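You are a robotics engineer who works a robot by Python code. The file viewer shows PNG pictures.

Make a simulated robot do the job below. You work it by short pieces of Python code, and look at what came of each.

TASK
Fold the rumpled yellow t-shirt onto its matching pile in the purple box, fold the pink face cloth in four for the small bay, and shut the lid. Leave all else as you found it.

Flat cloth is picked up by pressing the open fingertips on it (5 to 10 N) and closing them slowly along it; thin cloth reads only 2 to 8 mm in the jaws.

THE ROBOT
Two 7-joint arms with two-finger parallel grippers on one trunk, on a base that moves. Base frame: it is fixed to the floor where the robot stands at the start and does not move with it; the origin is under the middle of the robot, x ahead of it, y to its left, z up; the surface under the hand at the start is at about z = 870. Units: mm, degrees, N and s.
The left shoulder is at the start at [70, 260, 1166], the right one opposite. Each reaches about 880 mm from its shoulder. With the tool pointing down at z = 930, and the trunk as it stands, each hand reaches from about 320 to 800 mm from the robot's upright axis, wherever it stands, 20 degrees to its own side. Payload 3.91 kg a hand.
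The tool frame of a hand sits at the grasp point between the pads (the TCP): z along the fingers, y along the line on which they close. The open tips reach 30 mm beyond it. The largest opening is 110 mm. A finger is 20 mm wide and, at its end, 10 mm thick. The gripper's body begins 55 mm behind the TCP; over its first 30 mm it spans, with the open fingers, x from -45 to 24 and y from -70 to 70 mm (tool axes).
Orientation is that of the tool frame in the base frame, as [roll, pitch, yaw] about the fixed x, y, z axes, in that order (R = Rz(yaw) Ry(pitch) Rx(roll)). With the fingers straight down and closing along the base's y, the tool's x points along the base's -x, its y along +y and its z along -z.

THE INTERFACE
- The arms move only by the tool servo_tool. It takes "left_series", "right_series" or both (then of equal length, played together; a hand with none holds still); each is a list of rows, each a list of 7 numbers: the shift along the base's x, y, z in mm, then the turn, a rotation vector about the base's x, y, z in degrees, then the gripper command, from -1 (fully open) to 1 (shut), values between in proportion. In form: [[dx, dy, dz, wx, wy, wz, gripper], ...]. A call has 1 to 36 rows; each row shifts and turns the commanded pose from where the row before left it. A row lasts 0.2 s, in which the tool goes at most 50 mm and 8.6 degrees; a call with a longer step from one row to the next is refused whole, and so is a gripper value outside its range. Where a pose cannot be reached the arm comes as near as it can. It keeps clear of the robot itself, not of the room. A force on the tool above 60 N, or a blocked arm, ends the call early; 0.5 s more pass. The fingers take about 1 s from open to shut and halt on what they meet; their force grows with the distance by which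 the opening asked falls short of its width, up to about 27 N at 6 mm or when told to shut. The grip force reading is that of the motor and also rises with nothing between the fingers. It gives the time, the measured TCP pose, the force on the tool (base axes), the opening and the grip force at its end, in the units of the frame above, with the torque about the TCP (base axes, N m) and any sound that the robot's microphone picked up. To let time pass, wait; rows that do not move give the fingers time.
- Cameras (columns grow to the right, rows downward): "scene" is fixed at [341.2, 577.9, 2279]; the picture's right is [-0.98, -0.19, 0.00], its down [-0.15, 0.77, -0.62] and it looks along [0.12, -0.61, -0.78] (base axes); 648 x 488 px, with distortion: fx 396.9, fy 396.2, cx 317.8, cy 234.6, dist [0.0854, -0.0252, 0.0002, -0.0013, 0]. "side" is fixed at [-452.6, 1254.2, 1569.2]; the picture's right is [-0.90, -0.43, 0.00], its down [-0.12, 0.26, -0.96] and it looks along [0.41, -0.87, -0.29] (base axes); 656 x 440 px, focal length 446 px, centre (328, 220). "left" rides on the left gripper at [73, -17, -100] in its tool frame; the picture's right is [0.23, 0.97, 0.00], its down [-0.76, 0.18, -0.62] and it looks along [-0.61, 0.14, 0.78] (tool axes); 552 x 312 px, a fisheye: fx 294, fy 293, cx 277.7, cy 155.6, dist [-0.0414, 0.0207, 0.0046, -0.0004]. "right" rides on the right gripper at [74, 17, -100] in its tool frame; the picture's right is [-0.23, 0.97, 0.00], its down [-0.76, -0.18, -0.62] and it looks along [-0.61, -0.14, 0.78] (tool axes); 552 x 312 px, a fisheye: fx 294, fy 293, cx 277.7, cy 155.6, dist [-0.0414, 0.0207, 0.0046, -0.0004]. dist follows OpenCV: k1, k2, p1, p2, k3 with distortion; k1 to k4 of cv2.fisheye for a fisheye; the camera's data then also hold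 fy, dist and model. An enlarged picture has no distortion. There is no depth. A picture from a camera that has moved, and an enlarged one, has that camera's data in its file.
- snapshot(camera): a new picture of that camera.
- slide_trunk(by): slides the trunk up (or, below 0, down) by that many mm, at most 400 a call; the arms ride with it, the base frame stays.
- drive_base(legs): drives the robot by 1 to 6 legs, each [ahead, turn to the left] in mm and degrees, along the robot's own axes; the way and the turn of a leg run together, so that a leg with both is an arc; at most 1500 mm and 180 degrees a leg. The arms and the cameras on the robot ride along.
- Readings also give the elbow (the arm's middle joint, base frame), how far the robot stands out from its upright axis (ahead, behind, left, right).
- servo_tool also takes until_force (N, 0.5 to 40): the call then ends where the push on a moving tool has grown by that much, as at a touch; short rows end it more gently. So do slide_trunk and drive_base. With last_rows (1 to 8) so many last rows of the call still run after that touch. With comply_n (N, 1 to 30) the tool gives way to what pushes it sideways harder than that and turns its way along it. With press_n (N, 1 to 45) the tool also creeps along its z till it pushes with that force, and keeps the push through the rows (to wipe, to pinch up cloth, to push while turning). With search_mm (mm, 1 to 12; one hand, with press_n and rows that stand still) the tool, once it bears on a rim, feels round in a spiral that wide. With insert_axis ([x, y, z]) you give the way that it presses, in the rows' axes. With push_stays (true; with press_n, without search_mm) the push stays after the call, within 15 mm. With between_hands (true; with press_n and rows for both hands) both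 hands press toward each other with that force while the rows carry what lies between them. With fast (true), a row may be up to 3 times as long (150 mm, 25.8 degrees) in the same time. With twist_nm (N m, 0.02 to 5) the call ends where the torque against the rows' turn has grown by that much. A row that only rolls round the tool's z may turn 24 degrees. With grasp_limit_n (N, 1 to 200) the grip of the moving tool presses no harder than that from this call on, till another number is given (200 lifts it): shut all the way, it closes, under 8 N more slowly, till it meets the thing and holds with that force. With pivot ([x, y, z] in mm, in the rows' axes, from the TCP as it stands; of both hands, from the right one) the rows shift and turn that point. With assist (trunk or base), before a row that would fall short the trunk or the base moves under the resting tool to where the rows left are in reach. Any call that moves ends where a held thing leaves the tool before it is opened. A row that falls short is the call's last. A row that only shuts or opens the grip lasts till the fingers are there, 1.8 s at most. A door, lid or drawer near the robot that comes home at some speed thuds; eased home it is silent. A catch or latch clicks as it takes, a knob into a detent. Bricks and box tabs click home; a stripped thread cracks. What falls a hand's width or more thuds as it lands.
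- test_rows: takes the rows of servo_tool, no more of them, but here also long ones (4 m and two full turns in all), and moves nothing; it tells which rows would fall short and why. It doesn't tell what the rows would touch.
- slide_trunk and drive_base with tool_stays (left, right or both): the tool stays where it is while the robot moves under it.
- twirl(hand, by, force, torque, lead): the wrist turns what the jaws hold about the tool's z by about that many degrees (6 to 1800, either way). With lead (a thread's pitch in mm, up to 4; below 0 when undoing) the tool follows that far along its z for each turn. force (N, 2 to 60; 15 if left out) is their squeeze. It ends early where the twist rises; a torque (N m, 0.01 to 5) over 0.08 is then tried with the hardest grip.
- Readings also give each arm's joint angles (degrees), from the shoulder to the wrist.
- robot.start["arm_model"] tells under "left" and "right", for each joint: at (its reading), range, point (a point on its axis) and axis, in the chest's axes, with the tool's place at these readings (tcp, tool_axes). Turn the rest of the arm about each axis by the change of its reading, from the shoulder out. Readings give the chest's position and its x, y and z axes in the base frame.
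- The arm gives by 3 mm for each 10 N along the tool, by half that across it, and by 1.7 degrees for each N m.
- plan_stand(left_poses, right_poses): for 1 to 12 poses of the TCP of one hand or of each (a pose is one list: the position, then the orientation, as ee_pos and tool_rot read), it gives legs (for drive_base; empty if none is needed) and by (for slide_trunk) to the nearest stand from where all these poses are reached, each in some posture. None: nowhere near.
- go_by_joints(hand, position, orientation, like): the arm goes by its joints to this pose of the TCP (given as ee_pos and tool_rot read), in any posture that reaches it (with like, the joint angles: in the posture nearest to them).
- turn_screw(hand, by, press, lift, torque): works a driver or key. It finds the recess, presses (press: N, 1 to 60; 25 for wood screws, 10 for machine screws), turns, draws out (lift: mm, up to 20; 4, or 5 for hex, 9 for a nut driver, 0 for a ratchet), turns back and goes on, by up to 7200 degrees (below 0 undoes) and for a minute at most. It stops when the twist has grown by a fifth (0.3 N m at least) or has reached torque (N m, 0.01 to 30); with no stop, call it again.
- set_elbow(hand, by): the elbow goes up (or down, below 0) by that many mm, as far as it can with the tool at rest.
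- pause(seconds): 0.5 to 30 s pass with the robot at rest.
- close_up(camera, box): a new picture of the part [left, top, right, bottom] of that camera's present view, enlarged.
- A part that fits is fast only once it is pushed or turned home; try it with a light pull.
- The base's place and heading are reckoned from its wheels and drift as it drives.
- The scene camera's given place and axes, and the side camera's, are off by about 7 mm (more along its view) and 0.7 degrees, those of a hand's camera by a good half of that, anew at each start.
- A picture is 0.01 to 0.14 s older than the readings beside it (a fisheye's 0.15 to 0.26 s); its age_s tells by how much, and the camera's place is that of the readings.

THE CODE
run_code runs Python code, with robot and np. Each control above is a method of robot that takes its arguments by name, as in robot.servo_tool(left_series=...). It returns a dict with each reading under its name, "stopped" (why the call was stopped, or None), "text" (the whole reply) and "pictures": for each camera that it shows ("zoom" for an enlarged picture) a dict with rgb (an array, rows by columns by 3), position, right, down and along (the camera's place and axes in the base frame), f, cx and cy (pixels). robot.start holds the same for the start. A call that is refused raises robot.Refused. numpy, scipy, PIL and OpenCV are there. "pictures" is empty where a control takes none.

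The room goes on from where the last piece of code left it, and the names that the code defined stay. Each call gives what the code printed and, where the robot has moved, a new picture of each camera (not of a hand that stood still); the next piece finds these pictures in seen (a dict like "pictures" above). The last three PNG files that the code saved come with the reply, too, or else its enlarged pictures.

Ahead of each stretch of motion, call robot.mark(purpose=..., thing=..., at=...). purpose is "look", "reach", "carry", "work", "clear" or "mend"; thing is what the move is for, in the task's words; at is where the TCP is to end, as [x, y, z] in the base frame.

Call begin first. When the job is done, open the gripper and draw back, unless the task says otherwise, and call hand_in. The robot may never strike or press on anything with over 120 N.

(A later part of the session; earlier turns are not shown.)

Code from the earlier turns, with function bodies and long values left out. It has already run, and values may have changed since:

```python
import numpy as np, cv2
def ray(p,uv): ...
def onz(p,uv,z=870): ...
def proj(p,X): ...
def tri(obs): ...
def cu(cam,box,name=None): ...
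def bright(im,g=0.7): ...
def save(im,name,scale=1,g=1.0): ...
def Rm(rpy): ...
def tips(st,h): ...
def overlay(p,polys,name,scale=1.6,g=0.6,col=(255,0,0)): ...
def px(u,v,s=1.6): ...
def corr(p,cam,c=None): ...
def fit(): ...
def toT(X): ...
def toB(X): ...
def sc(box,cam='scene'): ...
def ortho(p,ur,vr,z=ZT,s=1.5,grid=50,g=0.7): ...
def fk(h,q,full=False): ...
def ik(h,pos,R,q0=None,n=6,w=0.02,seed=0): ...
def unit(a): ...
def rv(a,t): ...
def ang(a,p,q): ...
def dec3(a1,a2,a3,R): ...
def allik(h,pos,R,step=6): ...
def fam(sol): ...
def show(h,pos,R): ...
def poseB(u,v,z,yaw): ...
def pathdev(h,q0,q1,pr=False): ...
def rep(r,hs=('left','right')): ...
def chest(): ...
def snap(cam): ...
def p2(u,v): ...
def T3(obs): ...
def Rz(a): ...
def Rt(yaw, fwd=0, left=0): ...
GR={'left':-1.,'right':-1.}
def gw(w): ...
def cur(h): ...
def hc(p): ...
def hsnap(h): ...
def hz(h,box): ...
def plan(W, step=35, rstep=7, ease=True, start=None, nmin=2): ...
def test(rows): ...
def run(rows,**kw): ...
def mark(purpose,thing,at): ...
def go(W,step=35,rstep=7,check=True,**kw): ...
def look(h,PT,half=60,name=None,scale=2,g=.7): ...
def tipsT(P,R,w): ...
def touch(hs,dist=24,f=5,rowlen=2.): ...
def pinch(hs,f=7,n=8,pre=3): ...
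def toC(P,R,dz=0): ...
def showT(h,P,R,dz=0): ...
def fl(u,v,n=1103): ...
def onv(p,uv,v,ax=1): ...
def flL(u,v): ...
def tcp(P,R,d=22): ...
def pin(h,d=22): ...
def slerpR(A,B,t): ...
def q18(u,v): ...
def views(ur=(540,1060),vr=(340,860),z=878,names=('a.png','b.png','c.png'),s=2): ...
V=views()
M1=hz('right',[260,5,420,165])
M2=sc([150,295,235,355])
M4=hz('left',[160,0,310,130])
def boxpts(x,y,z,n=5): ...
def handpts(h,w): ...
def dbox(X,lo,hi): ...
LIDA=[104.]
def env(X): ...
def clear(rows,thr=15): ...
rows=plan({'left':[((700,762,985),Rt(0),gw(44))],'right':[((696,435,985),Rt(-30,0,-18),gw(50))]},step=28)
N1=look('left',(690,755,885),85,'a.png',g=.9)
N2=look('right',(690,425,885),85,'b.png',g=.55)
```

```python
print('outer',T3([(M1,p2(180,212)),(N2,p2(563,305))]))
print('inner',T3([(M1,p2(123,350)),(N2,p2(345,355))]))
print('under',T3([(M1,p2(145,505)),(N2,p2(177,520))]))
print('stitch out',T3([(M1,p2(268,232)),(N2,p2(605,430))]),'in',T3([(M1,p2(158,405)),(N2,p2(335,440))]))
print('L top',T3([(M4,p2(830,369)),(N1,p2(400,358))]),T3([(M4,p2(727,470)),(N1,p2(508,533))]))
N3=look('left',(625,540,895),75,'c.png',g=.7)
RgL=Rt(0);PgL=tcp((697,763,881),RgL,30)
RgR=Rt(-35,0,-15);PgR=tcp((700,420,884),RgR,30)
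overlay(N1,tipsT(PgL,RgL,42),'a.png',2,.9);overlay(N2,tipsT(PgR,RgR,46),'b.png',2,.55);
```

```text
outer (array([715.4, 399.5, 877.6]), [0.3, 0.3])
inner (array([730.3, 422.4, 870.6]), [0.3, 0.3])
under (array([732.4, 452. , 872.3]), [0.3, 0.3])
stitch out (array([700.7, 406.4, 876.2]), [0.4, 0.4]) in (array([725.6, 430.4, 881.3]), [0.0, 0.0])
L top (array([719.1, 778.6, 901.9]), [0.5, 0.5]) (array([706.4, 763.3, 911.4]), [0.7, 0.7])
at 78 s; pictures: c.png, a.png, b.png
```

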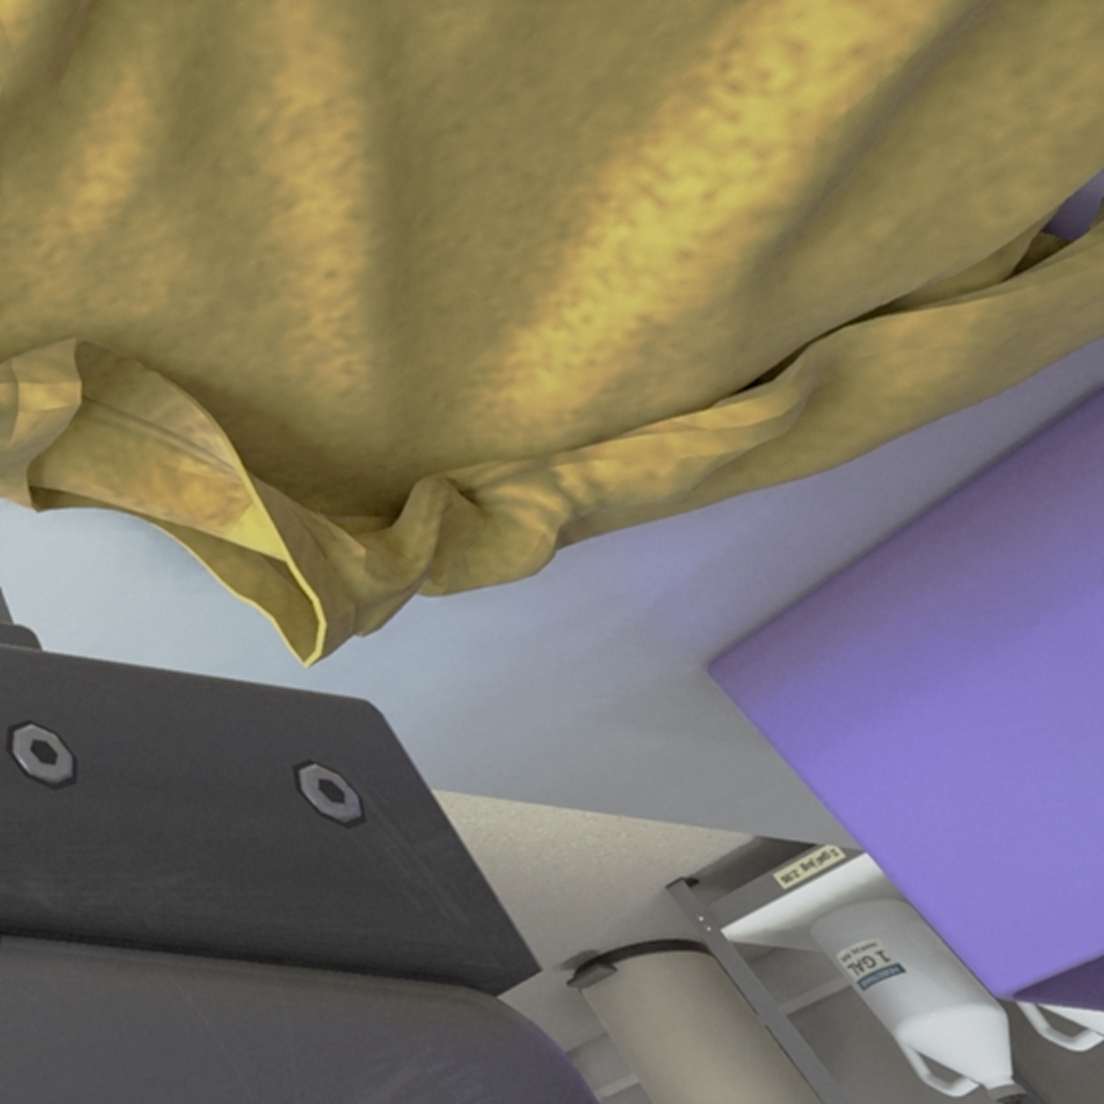

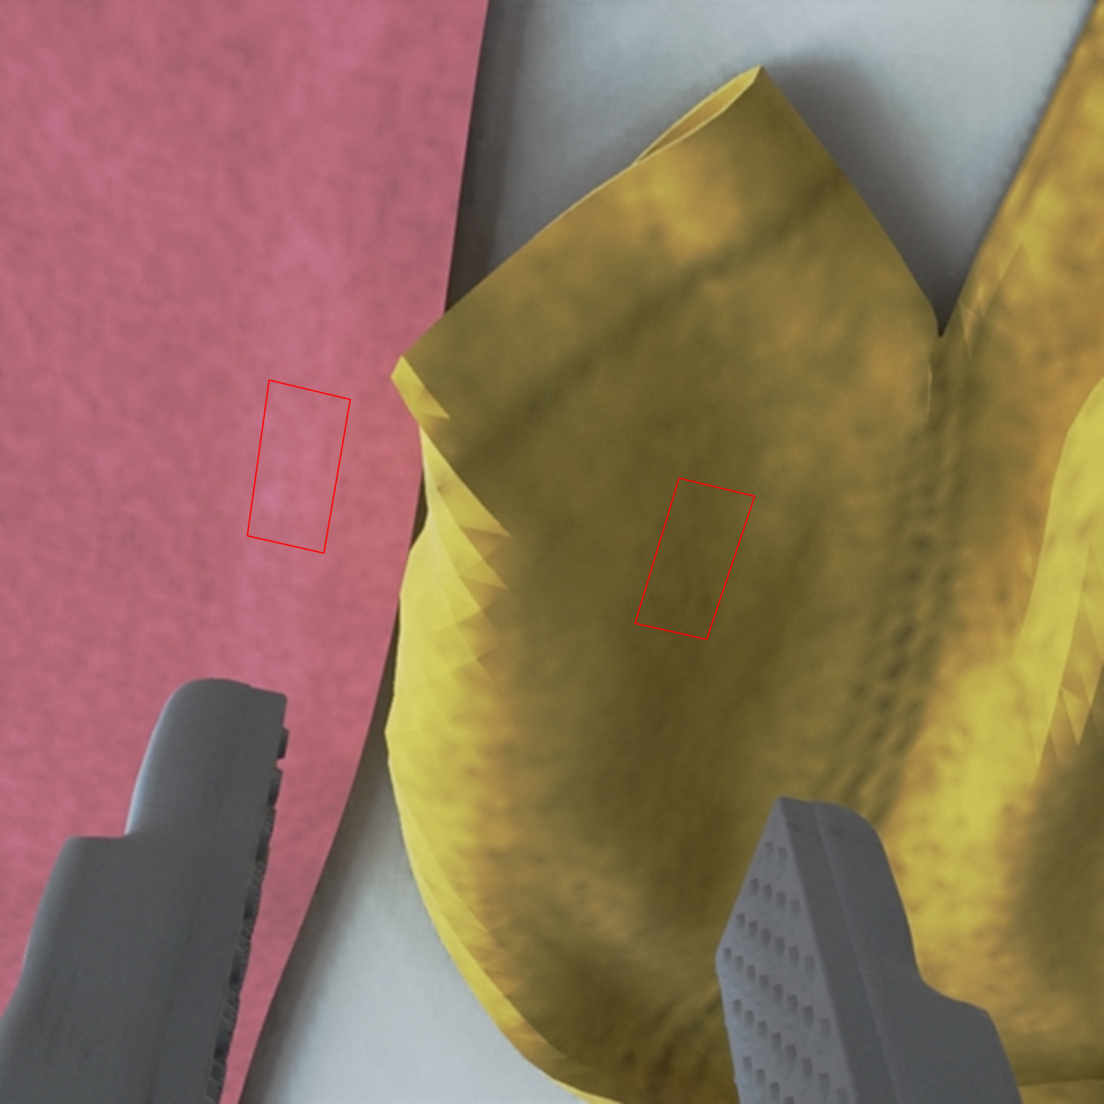

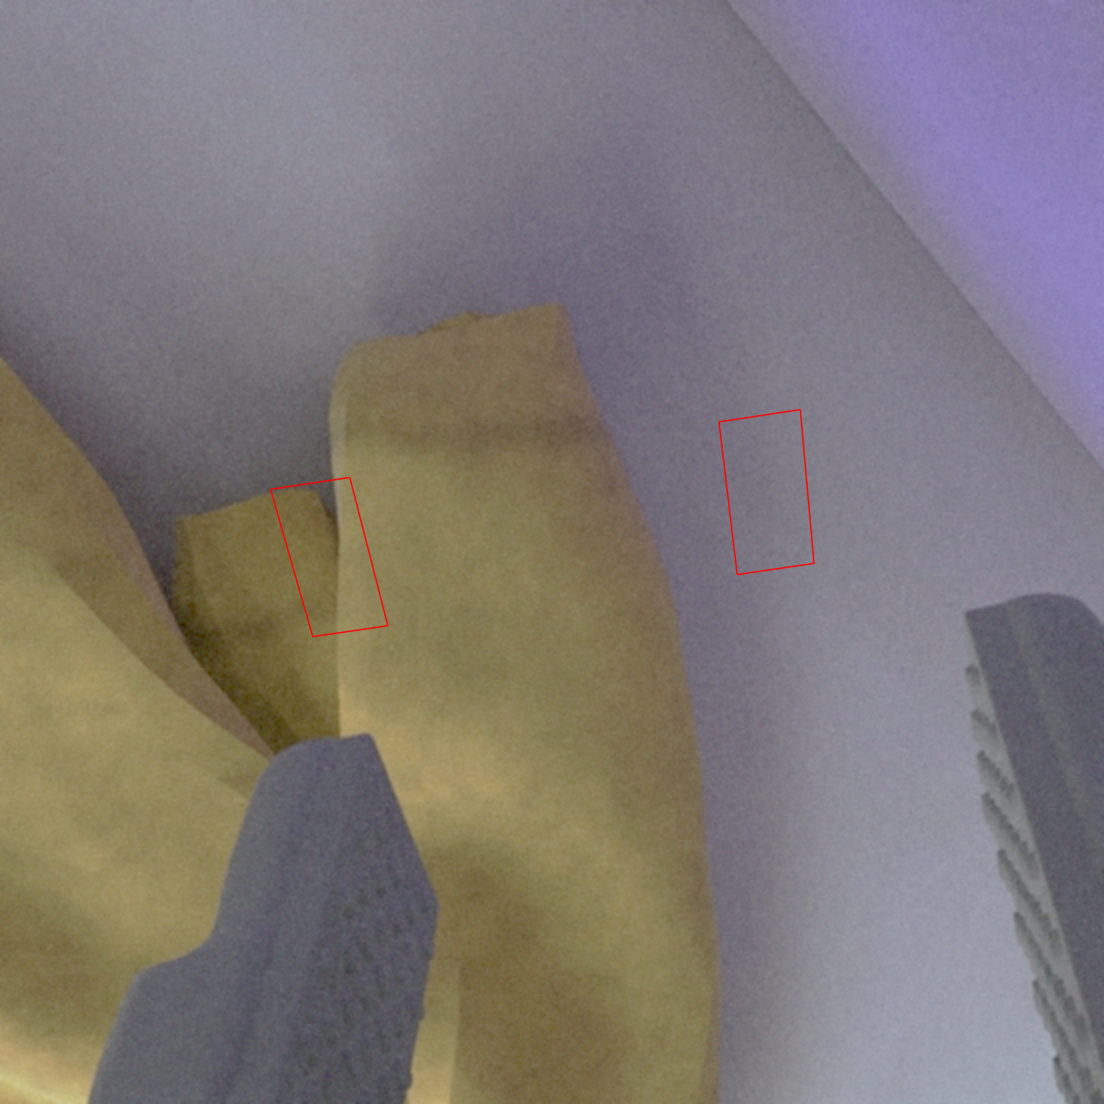

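```python
e=[p2(158,405),p2(260,490),p2(345,550),p2(420,590),p2(490,637),p2(560,657),p2(640,690)]
im=cv2.resize(bright(N3['rgb'],.7),None,fx=2,fy=2,interpolation=cv2.INTER_CUBIC)
im2=cv2.resize(bright(N2['rgb'],.55),None,fx=2,fy=2,interpolation=cv2.INTER_CUBIC)
for z,c in((880,(255,0,0)),(890,(0,255,0)),(900,(0,0,255)),(910,(255,255,255))):
    X=onz(M1,e,z);print(z,toT(X)[:,:2].round().tolist())
    for I,p in((im,N3),(im2,N2)):
        for q in proj(p,X)*2+.5: cv2.circle(I,tuple(int(a) for a in q),3,c,-1)
save(im,'a.png');save(im2,'b.png')
```

```text
880 [[726.0, 431.0], [710.0, 451.0], [695.0, 467.0], [681.0, 478.0], [668.0, 492.0], [655.0, 499.0], [639.0, 511.0]]
890 [[725.0, 428.0], [710.0, 447.0], [696.0, 462.0], [682.0, 474.0], [670.0, 487.0], [656.0, 494.0], [641.0, 505.0]]
900 [[725.0, 425.0], [710.0, 444.0], [696.0, 458.0], [683.0, 469.0], [671.0, 482.0], [658.0, 489.0], [643.0, 499.0]]
910 [[724.0, 422.0], [710.0, 440.0], [697.0, 454.0], [684.0, 465.0], [672.0, 477.0], [660.0, 484.0], [645.0, 494.0]]
at 78 s; pictures: a.png, b.png
```

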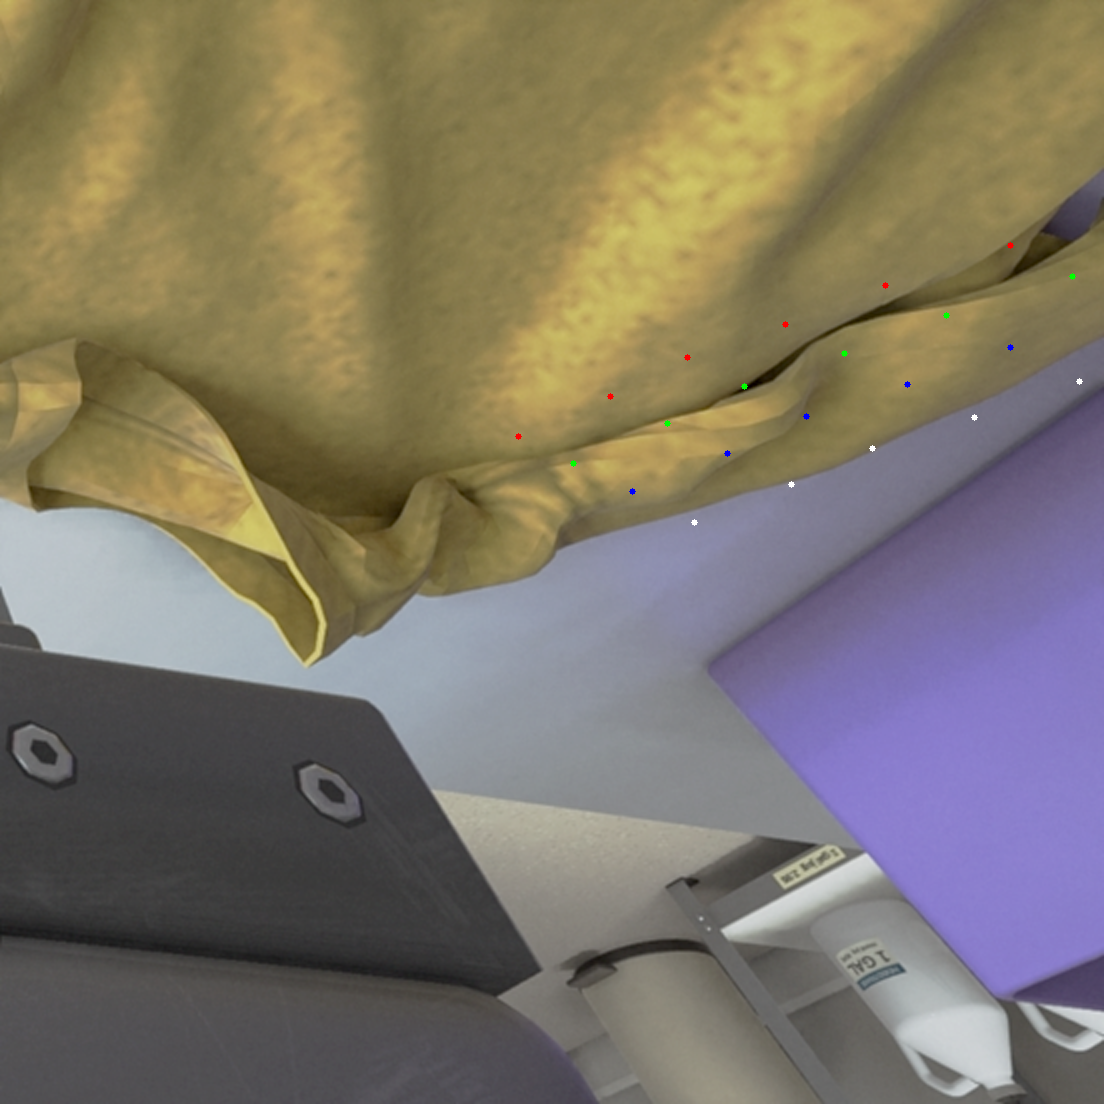

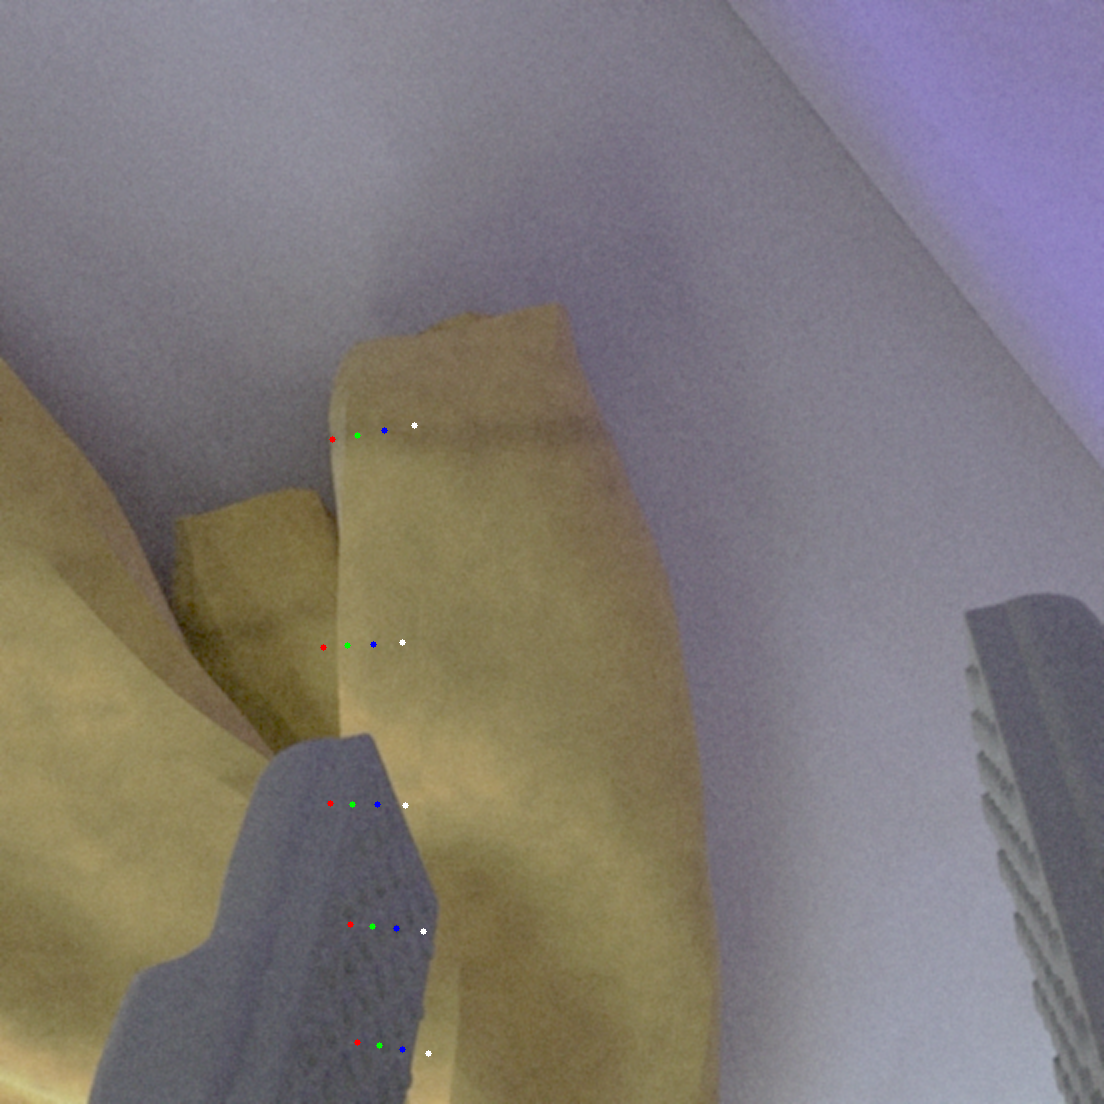

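```python
N4=look('right',(630,505,890),45,'a.png',g=.55)
N5=look('left',(625,665,890),70,'b.png',g=.8)
N6=look('scene',(620,650,890),30,'c.png',1.8)
for P,f in(((590,700,885),0),((560,700,882),-15),((530,700,880),-25),((500,700,880),-35),((590,470,885),0),((530,470,880),-25)):
    h='left' if P[1]>600 else 'right'; R=Rt(90 if h=='left' else -90,f,0); showT(h,tcp(P,R,30).round(),R)
```

```text
left [590. 700. 915.] [0.0, -0.0, -1.0] 0  | Adn sw130..178 mg4 q[114, 9, -120, 140, -55, -2, 126] Ez1309 | Aup sw118..124 mg4 q[101, 20, -100, 140, -78, 2, 121] Ez1228
left [568. 700. 911.] [-0.26, -0.0, -0.97] 0  | Aup sw111..177 mg10 q[113, 10, -121, 134, -48, 12, 119] Ez1297
left [543. 700. 907.] [-0.42, -0.0, -0.91] 0  | Aup sw105..171 mg13 q[111, 10, -123, 131, -44, 20, 118] Ez1282
left [517. 700. 905.] [-0.57, -0.0, -0.82] 0  | Aup sw105..171 mg14 q[108, 10, -124, 130, -40, 27, 118] Ez1265
right [590. 470. 915.] [-0.0, -0.0, -1.0] 0  | Adn sw159..177 mg12 q[122, -11, -128, 132, -37, -1, 129] Ez1344 | Aup sw117..153 mg12 q[111, 2, -112, 132, -61, 2, 125] Ez1289
right [543. 470. 907.] [-0.42, -0.0, -0.91] 0  | Aup sw104..176 mg21 q[106, 3, -115, 123, -50, 24, 118] Ez1261
at 78 s; pictures: a.png, b.png, c.png
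```

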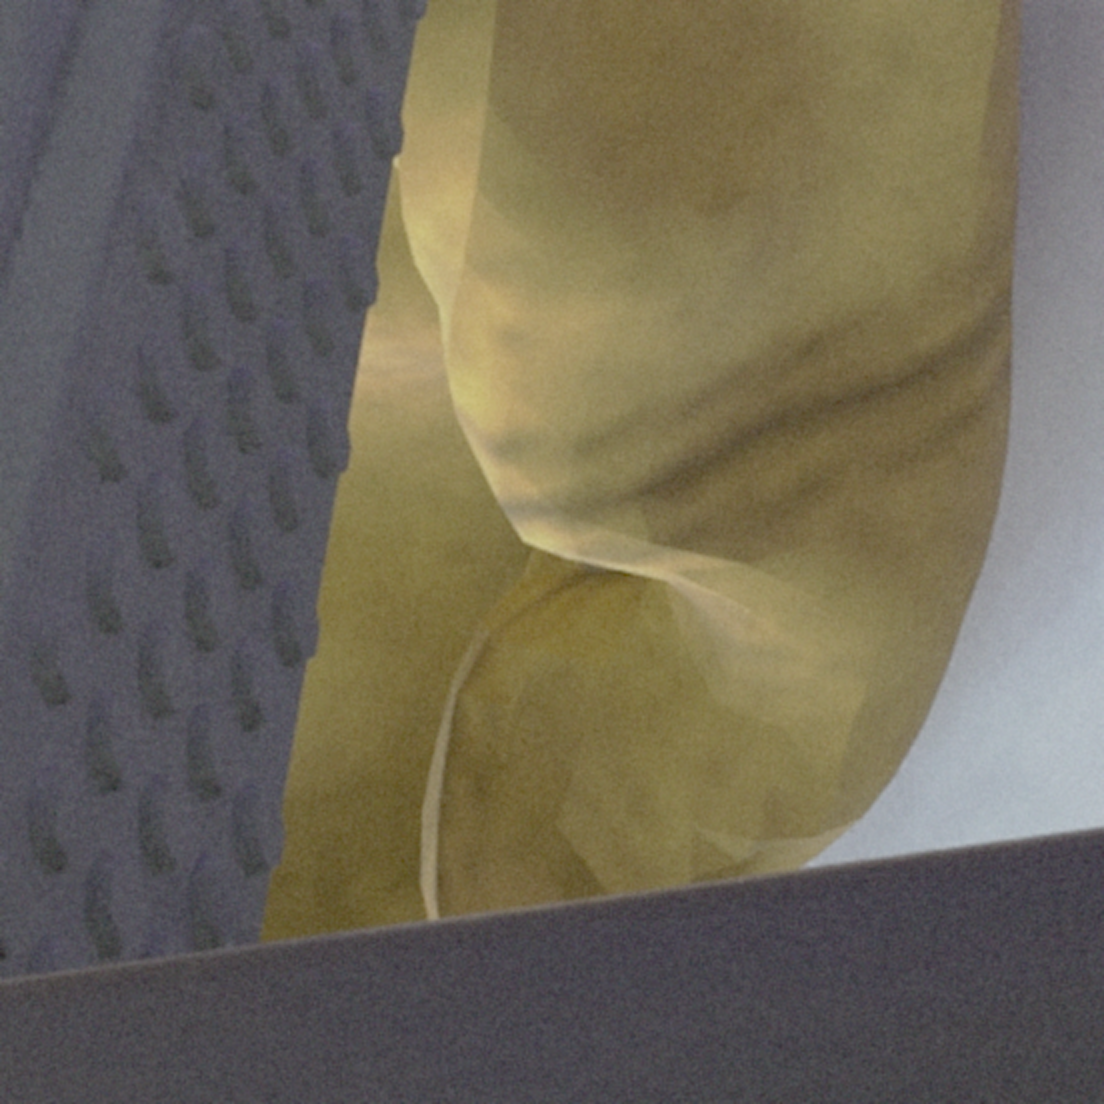

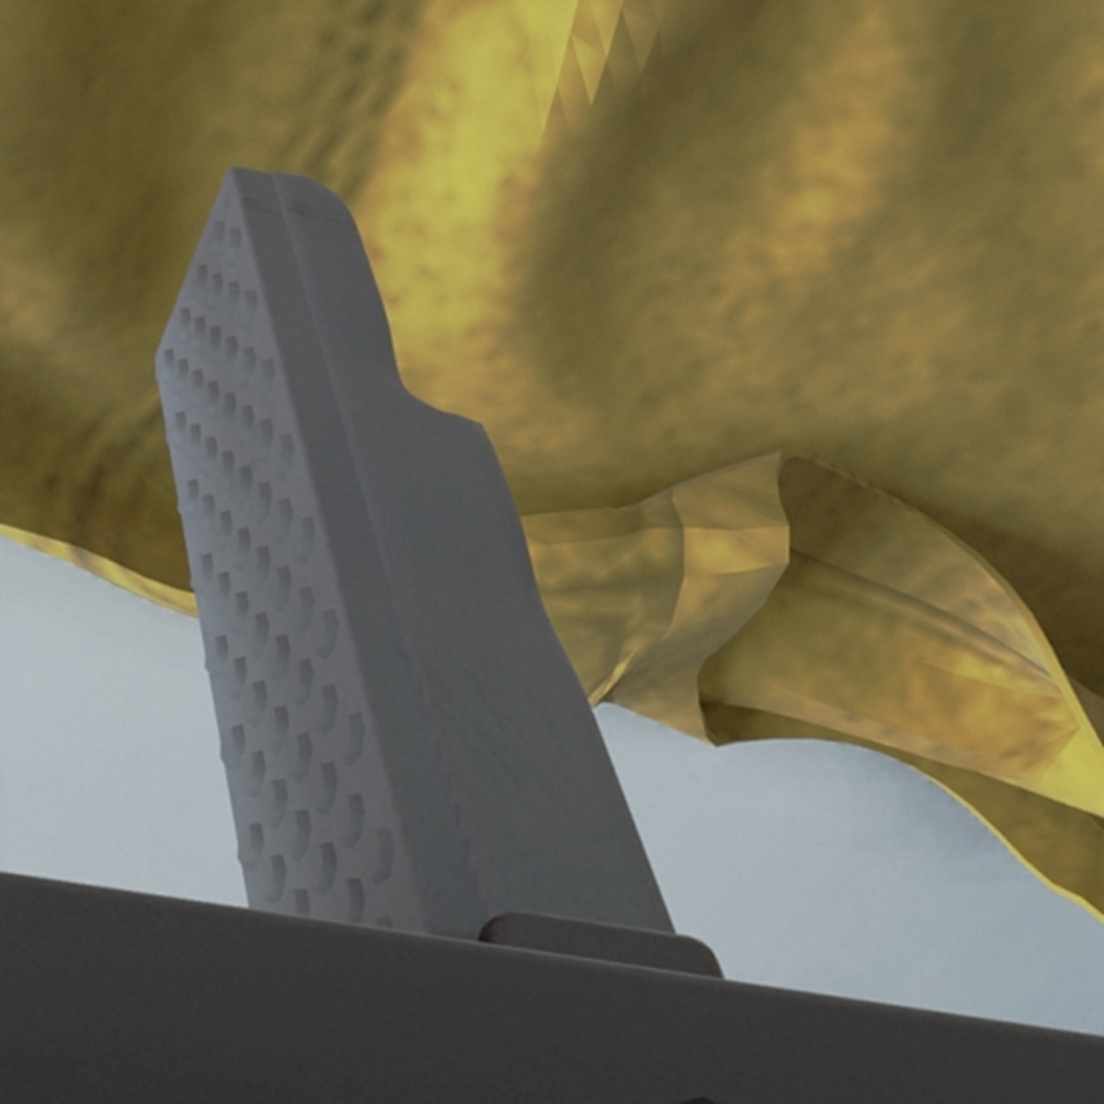

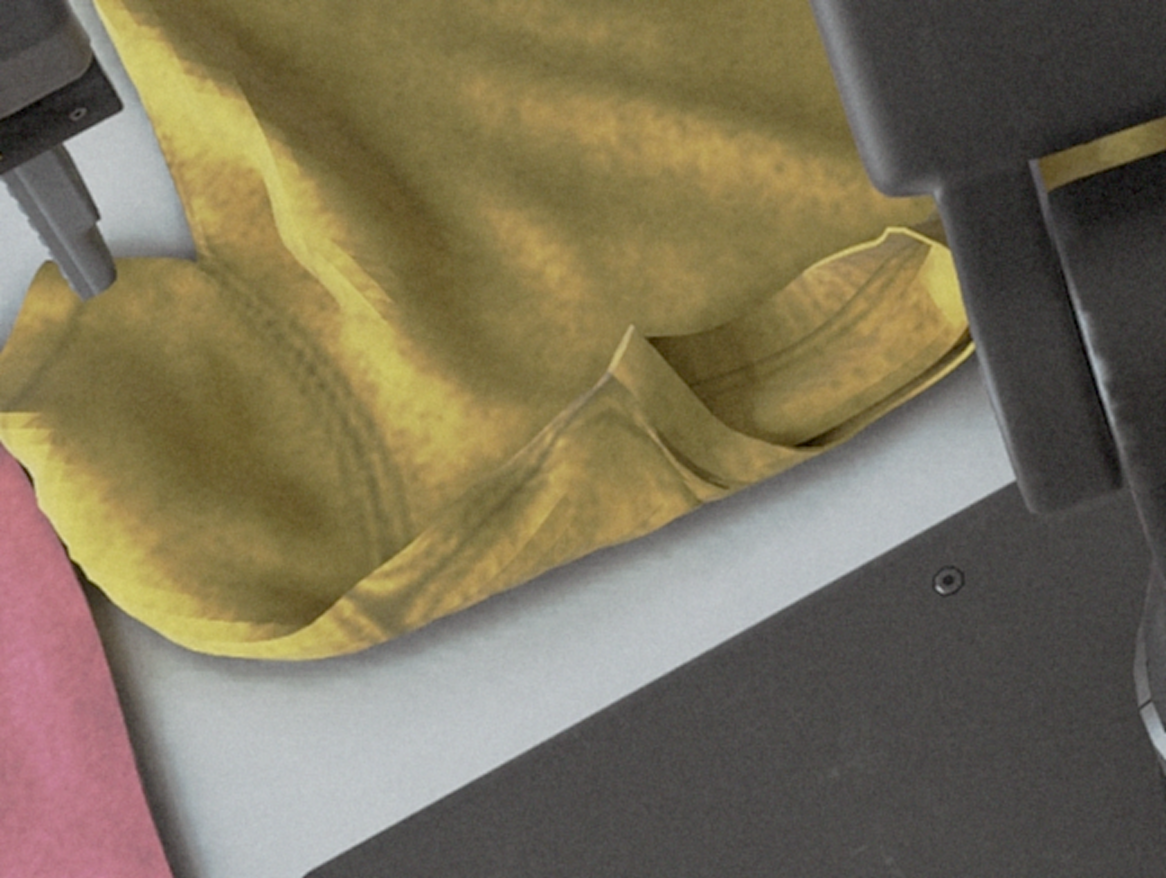

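```python
print('neckL tip',T3([(N6,q18(631,326)),(N5,p2(783,452))]),'band',T3([(N6,q18(612,372)),(N5,p2(678,488))]))
print('neckR tip',T3([(N6,q18(890,230)),(N3,p2(310,665))]),T3([(N6,q18(890,230)),(N3,p2(325,630))]))
print('front neck',T3([(N6,q18(800,447)),(N5,p2(715,742))]))
print('junction R',T3([(N4,p2(505,512)),(N3,p2(540,460))]),'corner',T3([(N4,p2(525,540)),(N3,p2(545,545))]),T3([(N4,p2(525,540)),(N3,p2(445,478))]))
print('kink',T3([(N4,p2(660,578)),(N3,p2(470,497))]))
print('junction L',T3([(N6,q18(352,590)),(N5,p2(60,545))]))
print('baseL',toT(onz(N6,[q18(280,660),q18(400,637),q18(560,568),q18(720,495)],875)))
print('baseR',toT(onz(N4,[p2(1012,330),p2(1000,520),p2(920,740),p2(810,868)],875)))
for z in(890,900,910): print(z,toT(onz(N4,[p2(398,160),p2(450,380),p2(525,540),p2(660,578),p2(460,690),p2(430,900)],z))[:,:2].round().tolist())
```

```text
neckL tip (array([646.6, 629.4, 886.5]), [3.5, 3.5]) band (array([637.7, 639.2, 886.1]), [3.8, 3.8])
neckR tip (array([605.6, 566.1, 932.2]), [5.2, 5.2]) (array([610.4, 564.5, 925.9]), [3.6, 3.6])
front neck (array([592.3, 608.5, 883.6]), [4.2, 4.2])
junction R (array([635.5, 507.8, 886.8]), [1.9, 1.9]) corner (array([629.7, 506.4, 897.9]), [6.3, 6.3]) (array([622. , 514.6, 876.4]), [1.9, 1.9])
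kink (array([617.3, 507.8, 881.1]), [1.3, 1.3])
junction L (array([616.1, 718. , 894.9]), [3.8, 3.8])
baseL [[621.1 737.5 875. ]
 [609.7 710.2 875. ]
 [603.9 669.3 875. ]
 [599.1 627.3 875. ]]
baseR [[605.2 476.1 875. ]
 [592.4 489.6 875. ]
 [581.5 509.8 875. ]
 [579.6 525.3 875. ]]
890 [[662.0, 489.0], [646.0, 501.0], [632.0, 508.0], [621.0, 504.0], [627.0, 521.0], [615.0, 537.0]]
900 [[666.0, 486.0], [652.0, 497.0], [638.0, 503.0], [628.0, 500.0], [633.0, 516.0], [622.0, 532.0]]
910 [[671.0, 482.0], [657.0, 492.0], [644.0, 499.0], [634.0, 496.0], [639.0, 511.0], [629.0, 526.0]]
at 78 s; pictures: none, as the robot has not moved
```

```python
def low(P,R,w=0):
    # TCP such that the tip's middle is over P[:2] and its lowest corner at P[2]
    c=np.array([[x,s*(w/2+10),0] for x in(-10,10) for s in(1,-1)])@R.T
    return np.array(P,float)-R[:,2]*30-[0,0,c[:,2].min()]
W={'left':[],'right':[]}
for (pl,pr,f) in [((690,680,925),(690,535,925),-8),((672,668,884),(668,540,884),-12),((625,668,881),(625,528,881),-12),((580,674,881),(580,503,881),-14),((535,682,881),(540,478,881),-24),((525,690,925),(530,470,925),-28)]:
    a,b=Rt(70,f,-12),Rt(-70,f,12)
    W['left'].append((low(pl,a),a,1));W['right'].append((low(pr,b),b,1))
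W['left'].append(((660,760,1040),Rt(45,0,0),gw(70)));W['right'].append(((660,440,1040),Rt(-45,0,0),gw(70)))
r1=plan({h:W[h][:2] for h in W},step=25,rstep=7);clear(r1);t1=dict(plan.traj)
s2={h:(W[h][1][0],W[h][1][1]) for h in W};g0=dict(GR);GR.update(left=1,right=1)
r2=plan({h:W[h][2:5] for h in W},step=12,rstep=4,start=s2);clear(r2)
s3={h:(W[h][4][0],W[h][4][1]) for h in W}
r3=plan({h:W[h][5:] for h in W},step=28,rstep=7,start=s3);clear(r3);GR.update(g0)
test({h:np.r_[r1[h],r2[h],r3[h]] for h in W});print(len(r1['left']),len(r2['left']),len(r3['left']))
```

```text
clearance left {}
 clearance right {}
 clearance left {('fing', 'table'): (11.8, 11)}
 clearance right {('fing', 'table'): (11.8, 11), ('cam', 'left'): (-1.0, 14), ('cam', 'near'): (13.4, 14)}
 clearance left {('fing', 'table'): (12.0, 0)}
 clearance right {('fing', 'table'): (12.0, 0), ('cam', 'left'): (-1.0, 0), ('cam', 'near'): (13.4, 0)}
test 37 rows: every row is in reach
14 14 9
at 78 s; pictures: scene, side
```

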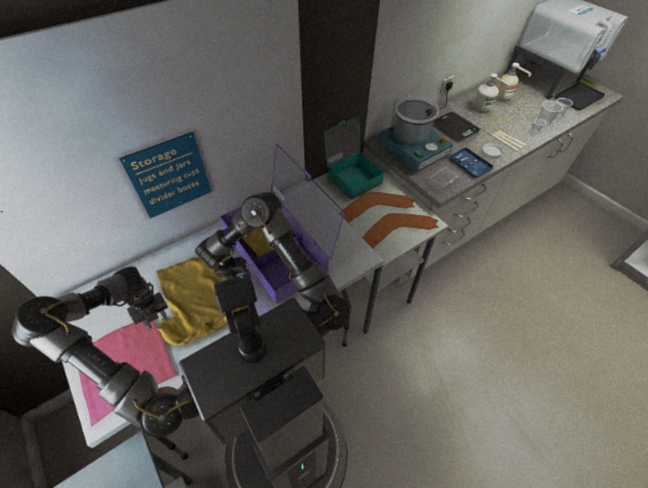

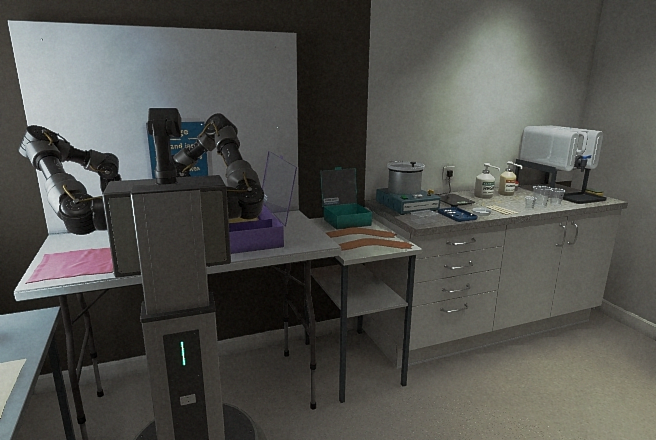

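```python
W={'left':[],'right':[]}
for (pl,pr,f,lr) in [((690,680,925),(690,535,925),-8,10),((672,668,884),(668,540,884),-12,10),((625,668,881),(625,528,881),-12,7),((580,674,881),(580,503,881),-14,0),((535,682,881),(540,478,881),-24,-6),((525,690,925),(530,470,925),-28,-6)]:
    a,b=Rt(70,f,-14),Rt(-70,f,lr)
    W['left'].append((low(pl,a),a,1));W['right'].append((low(pr,b),b,1))
W['left'].append(((660,760,1040),Rt(45,0,0),gw(70)));W['right'].append(((660,440,1040),Rt(-45,0,0),gw(70)))
r1=plan({h:W[h][:2] for h in W},step=25,rstep=7);clear(r1)
s2={h:(W[h][1][0],W[h][1][1]) for h in W};g0=dict(GR);GR.update(left=1,right=1)
r2=plan({h:W[h][2:4] for h in W},step=12,rstep=4,start=s2);clear(r2)
s3={h:(W[h][3][0],W[h][3][1]) for h in W}
r3=plan({h:W[h][4:] for h in W},step=20,rstep=7,start=s3);clear(r3);GR.update(g0)
if test({h:np.r_[r1[h],r2[h],r3[h]] for h in W}):
    mark('work','yellow t-shirt',W['left'][3][0])
    r=run({h:np.r_[r1[h],r2[h]] for h in W})
    save(hsnap('left')['rgb'],'a.png',2,.7);save(hsnap('right')['rgb'],'b.png',2,.6)
    save(ortho(sc([110,215,290,375]),(500,1020),(340,860),z=878,s=2),'c.png')
```

```text
clearance left {}
 clearance right {('fing', 'table'): (15.0, 14)}
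 clearance left {('fing', 'table'): (11.9, 7)}
 clearance right {('fing', 'table'): (11.9, 8)}
 clearance left {('fing', 'table'): (11.8, 2)}
 clearance right {('fing', 'table'): (11.7, 2)}
test 38 rows: every row is in reach
t 83.5 stopped None
  left T [588.8 680.7 914.4] rpyT [-171.6   17.6   71.5] w 0.0 gf 20.7 F [ 0.2  0.1 -0.2] q [106, 28, -114, 133, -52, 10, 85] E [ 656.  965. 1252.]
  right T [590.3 503.3 913.5] rpyT [166.8   4.8 -70.8] w 0.0 gf 21.9 F [ 0.1 -0.  -0.1] q [110, 4, -115, 120, -55, 20, 92] E [ 660.  289. 1286.]
  base T [239.2 560.4] head -1.7 chest z 1165.8
   left joints allow a turn about the tool's z of [250.0, -80.0]
   right joints allow a turn about the tool's z of [80.0, -270.0]
at 84 s; pictures: scene, right, left, side, a.png, b.png, c.png
```

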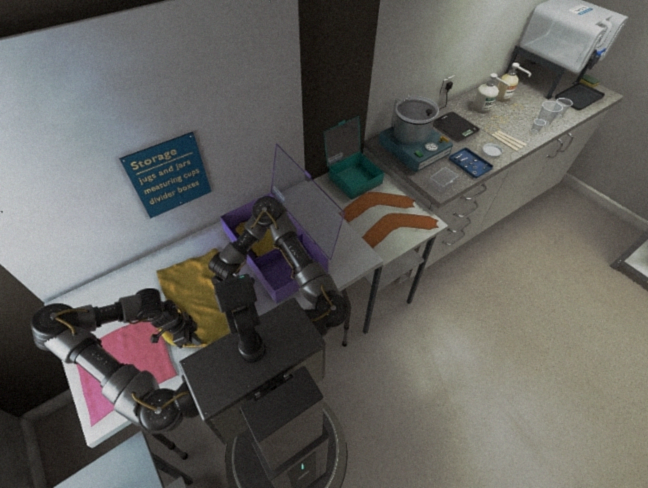

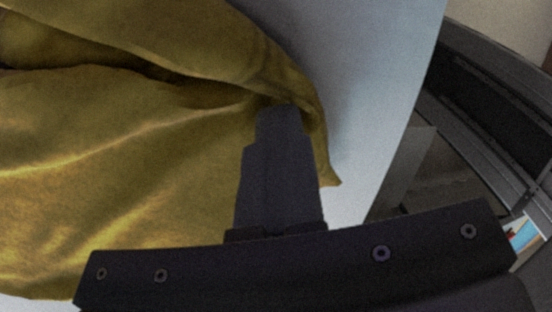

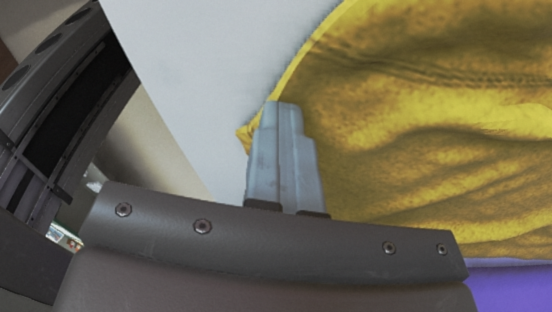

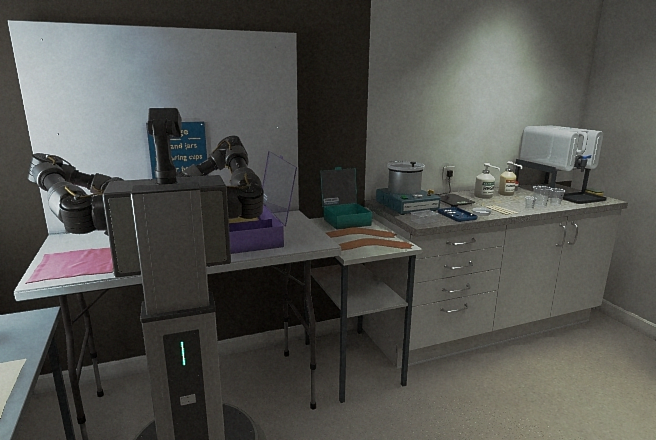

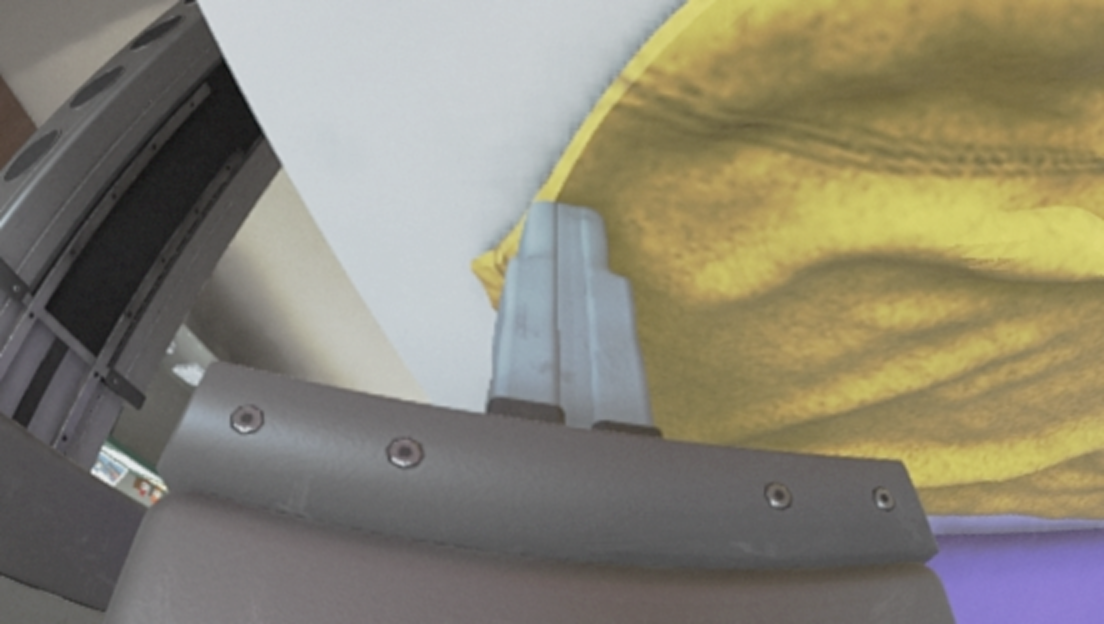

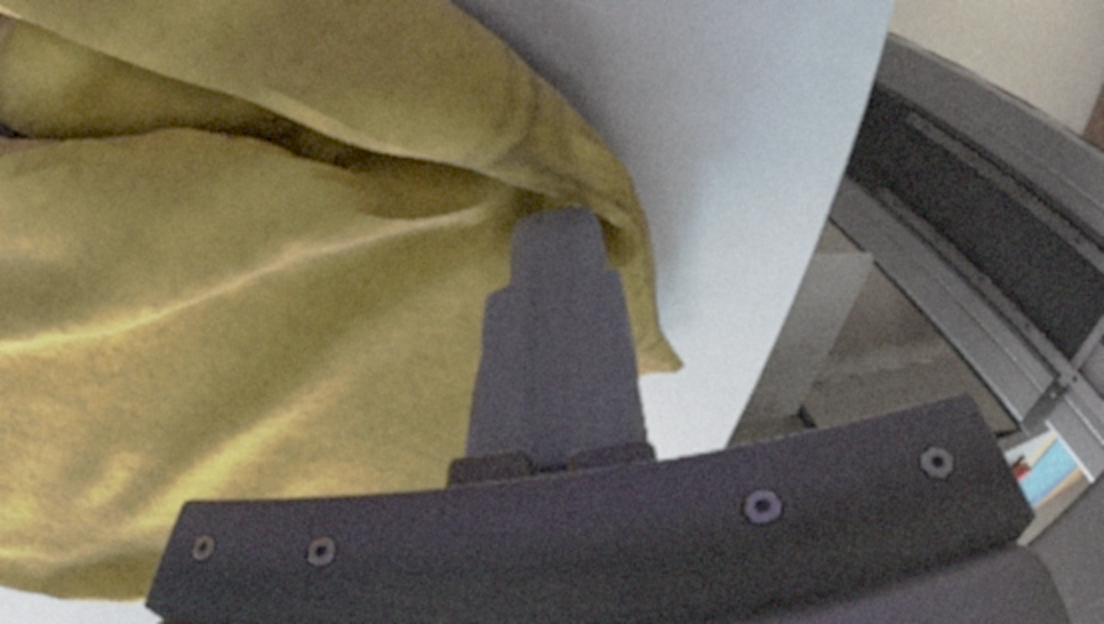

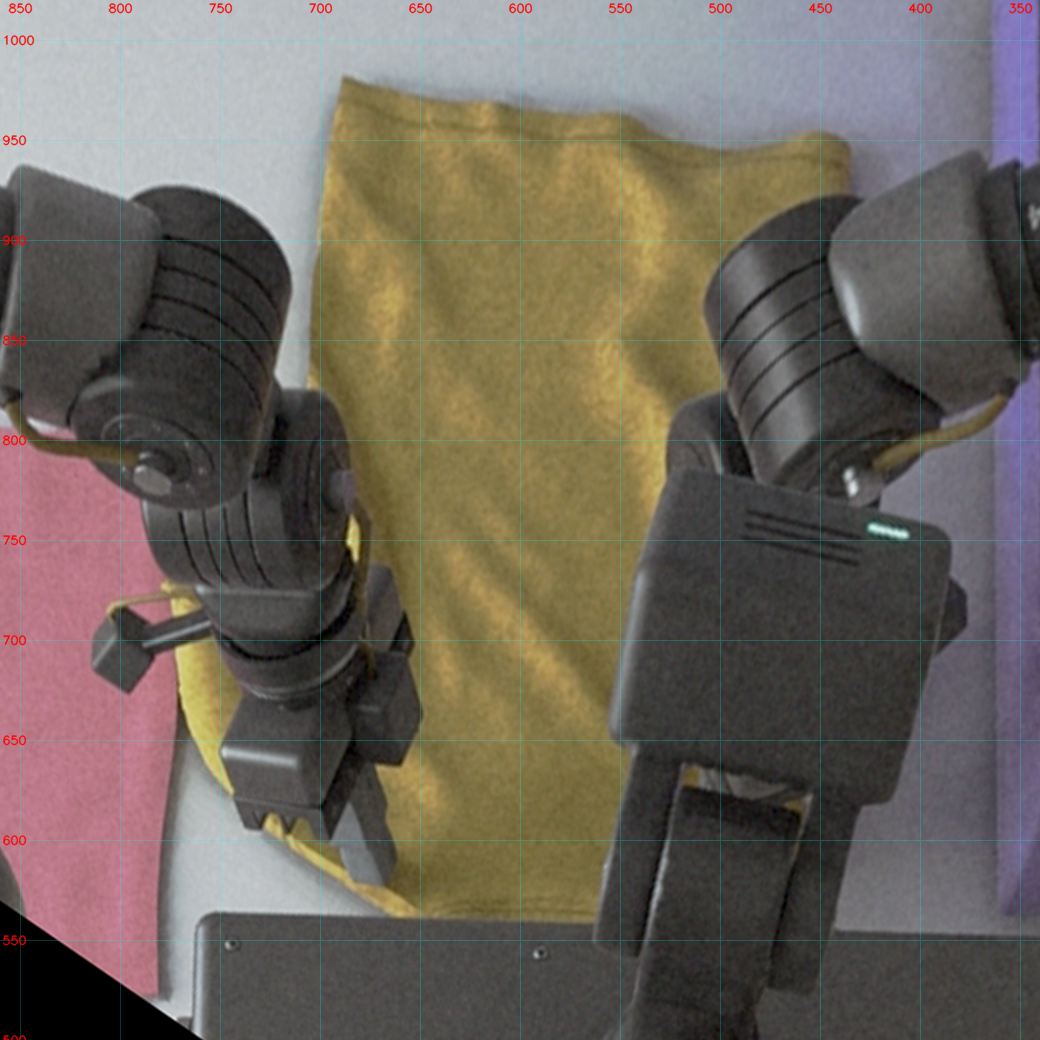

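```python
Wr=[]
for (p,yaw,f,lr) in [((568,470,880),-66,-14,-10),((590,441,880),-60,-10,-17),((630,414,880),-55,-5,-22),((672,392,880),-50,0,-26),((708,382,881),-45,3,-28)]:
    b=Rt(yaw,f,lr);Wr.append((low(p,b),b,1))
b=Rt(-45,0,-24);Wr.append((low((715,392,935),b),b,1))
Wr.append(((700,450,1030),Rt(-45,0,-10),gw(60)))
ra=plan({'right':Wr[:5]},step=13,rstep=4);clear(ra)
rb=plan({'right':Wr[5:]},step=25,rstep=6,start={'right':Wr[4][:2]});clear(rb)
pl,Rl=cur('left')
rl=plan({'left':[(pl+[-8,6,35],None,1),((680,790,1040),Rt(60,0,0),gw(70))]},step=22,rstep=6)
R_=np.r_[ra['right'],rb['right']];L_=rl['left']
L_=np.r_[np.tile([0,0,0,0,0,0,1.],(len(R_)-len(L_),1)),L_]
rows={'left':L_,'right':R_}
if test(rows):
    mark('work','yellow t-shirt',Wr[4][0])
    r=run(rows)
    V=views(ur=(500,1020))
```

```text
clearance right {('fing', 'table'): (10.9, 4), ('fing', 'left'): (9.5, 17)}
 clearance right {('fing', 'left'): (9.5, 0), ('fing', 'table'): (12.0, 0)}
test 24 rows: every row is in reach
t 89.0 stopped None
  left T [ 682.8  790.8 1040. ] rpyT [-179.7    0.3   60. ] w 69.8 gf 0.0 F [-0.4 -0.1  0.2] q [129, 35, -117, 124, -69, 25, 58] E [ 582. 1005. 1362.]
  right T [ 702.3  450.1 1030.8] rpyT [172.8  -7.3 -44.4] w 60.0 gf 0.0 F [ 0.4 -0.4 -0.6] q [130, 4, -121, 108, -64, 31, 51] E [ 604.  293. 1394.]
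  base T [239.2 560.4] head -1.7 chest z 1164.7
   left joints allow a turn about the tool's z of [230.0, -110.0]
   right joints allow a turn about the tool's z of [120.0, -230.0]
at 89 s; pictures: scene, right, left, side, a.png, b.png, c.png
```

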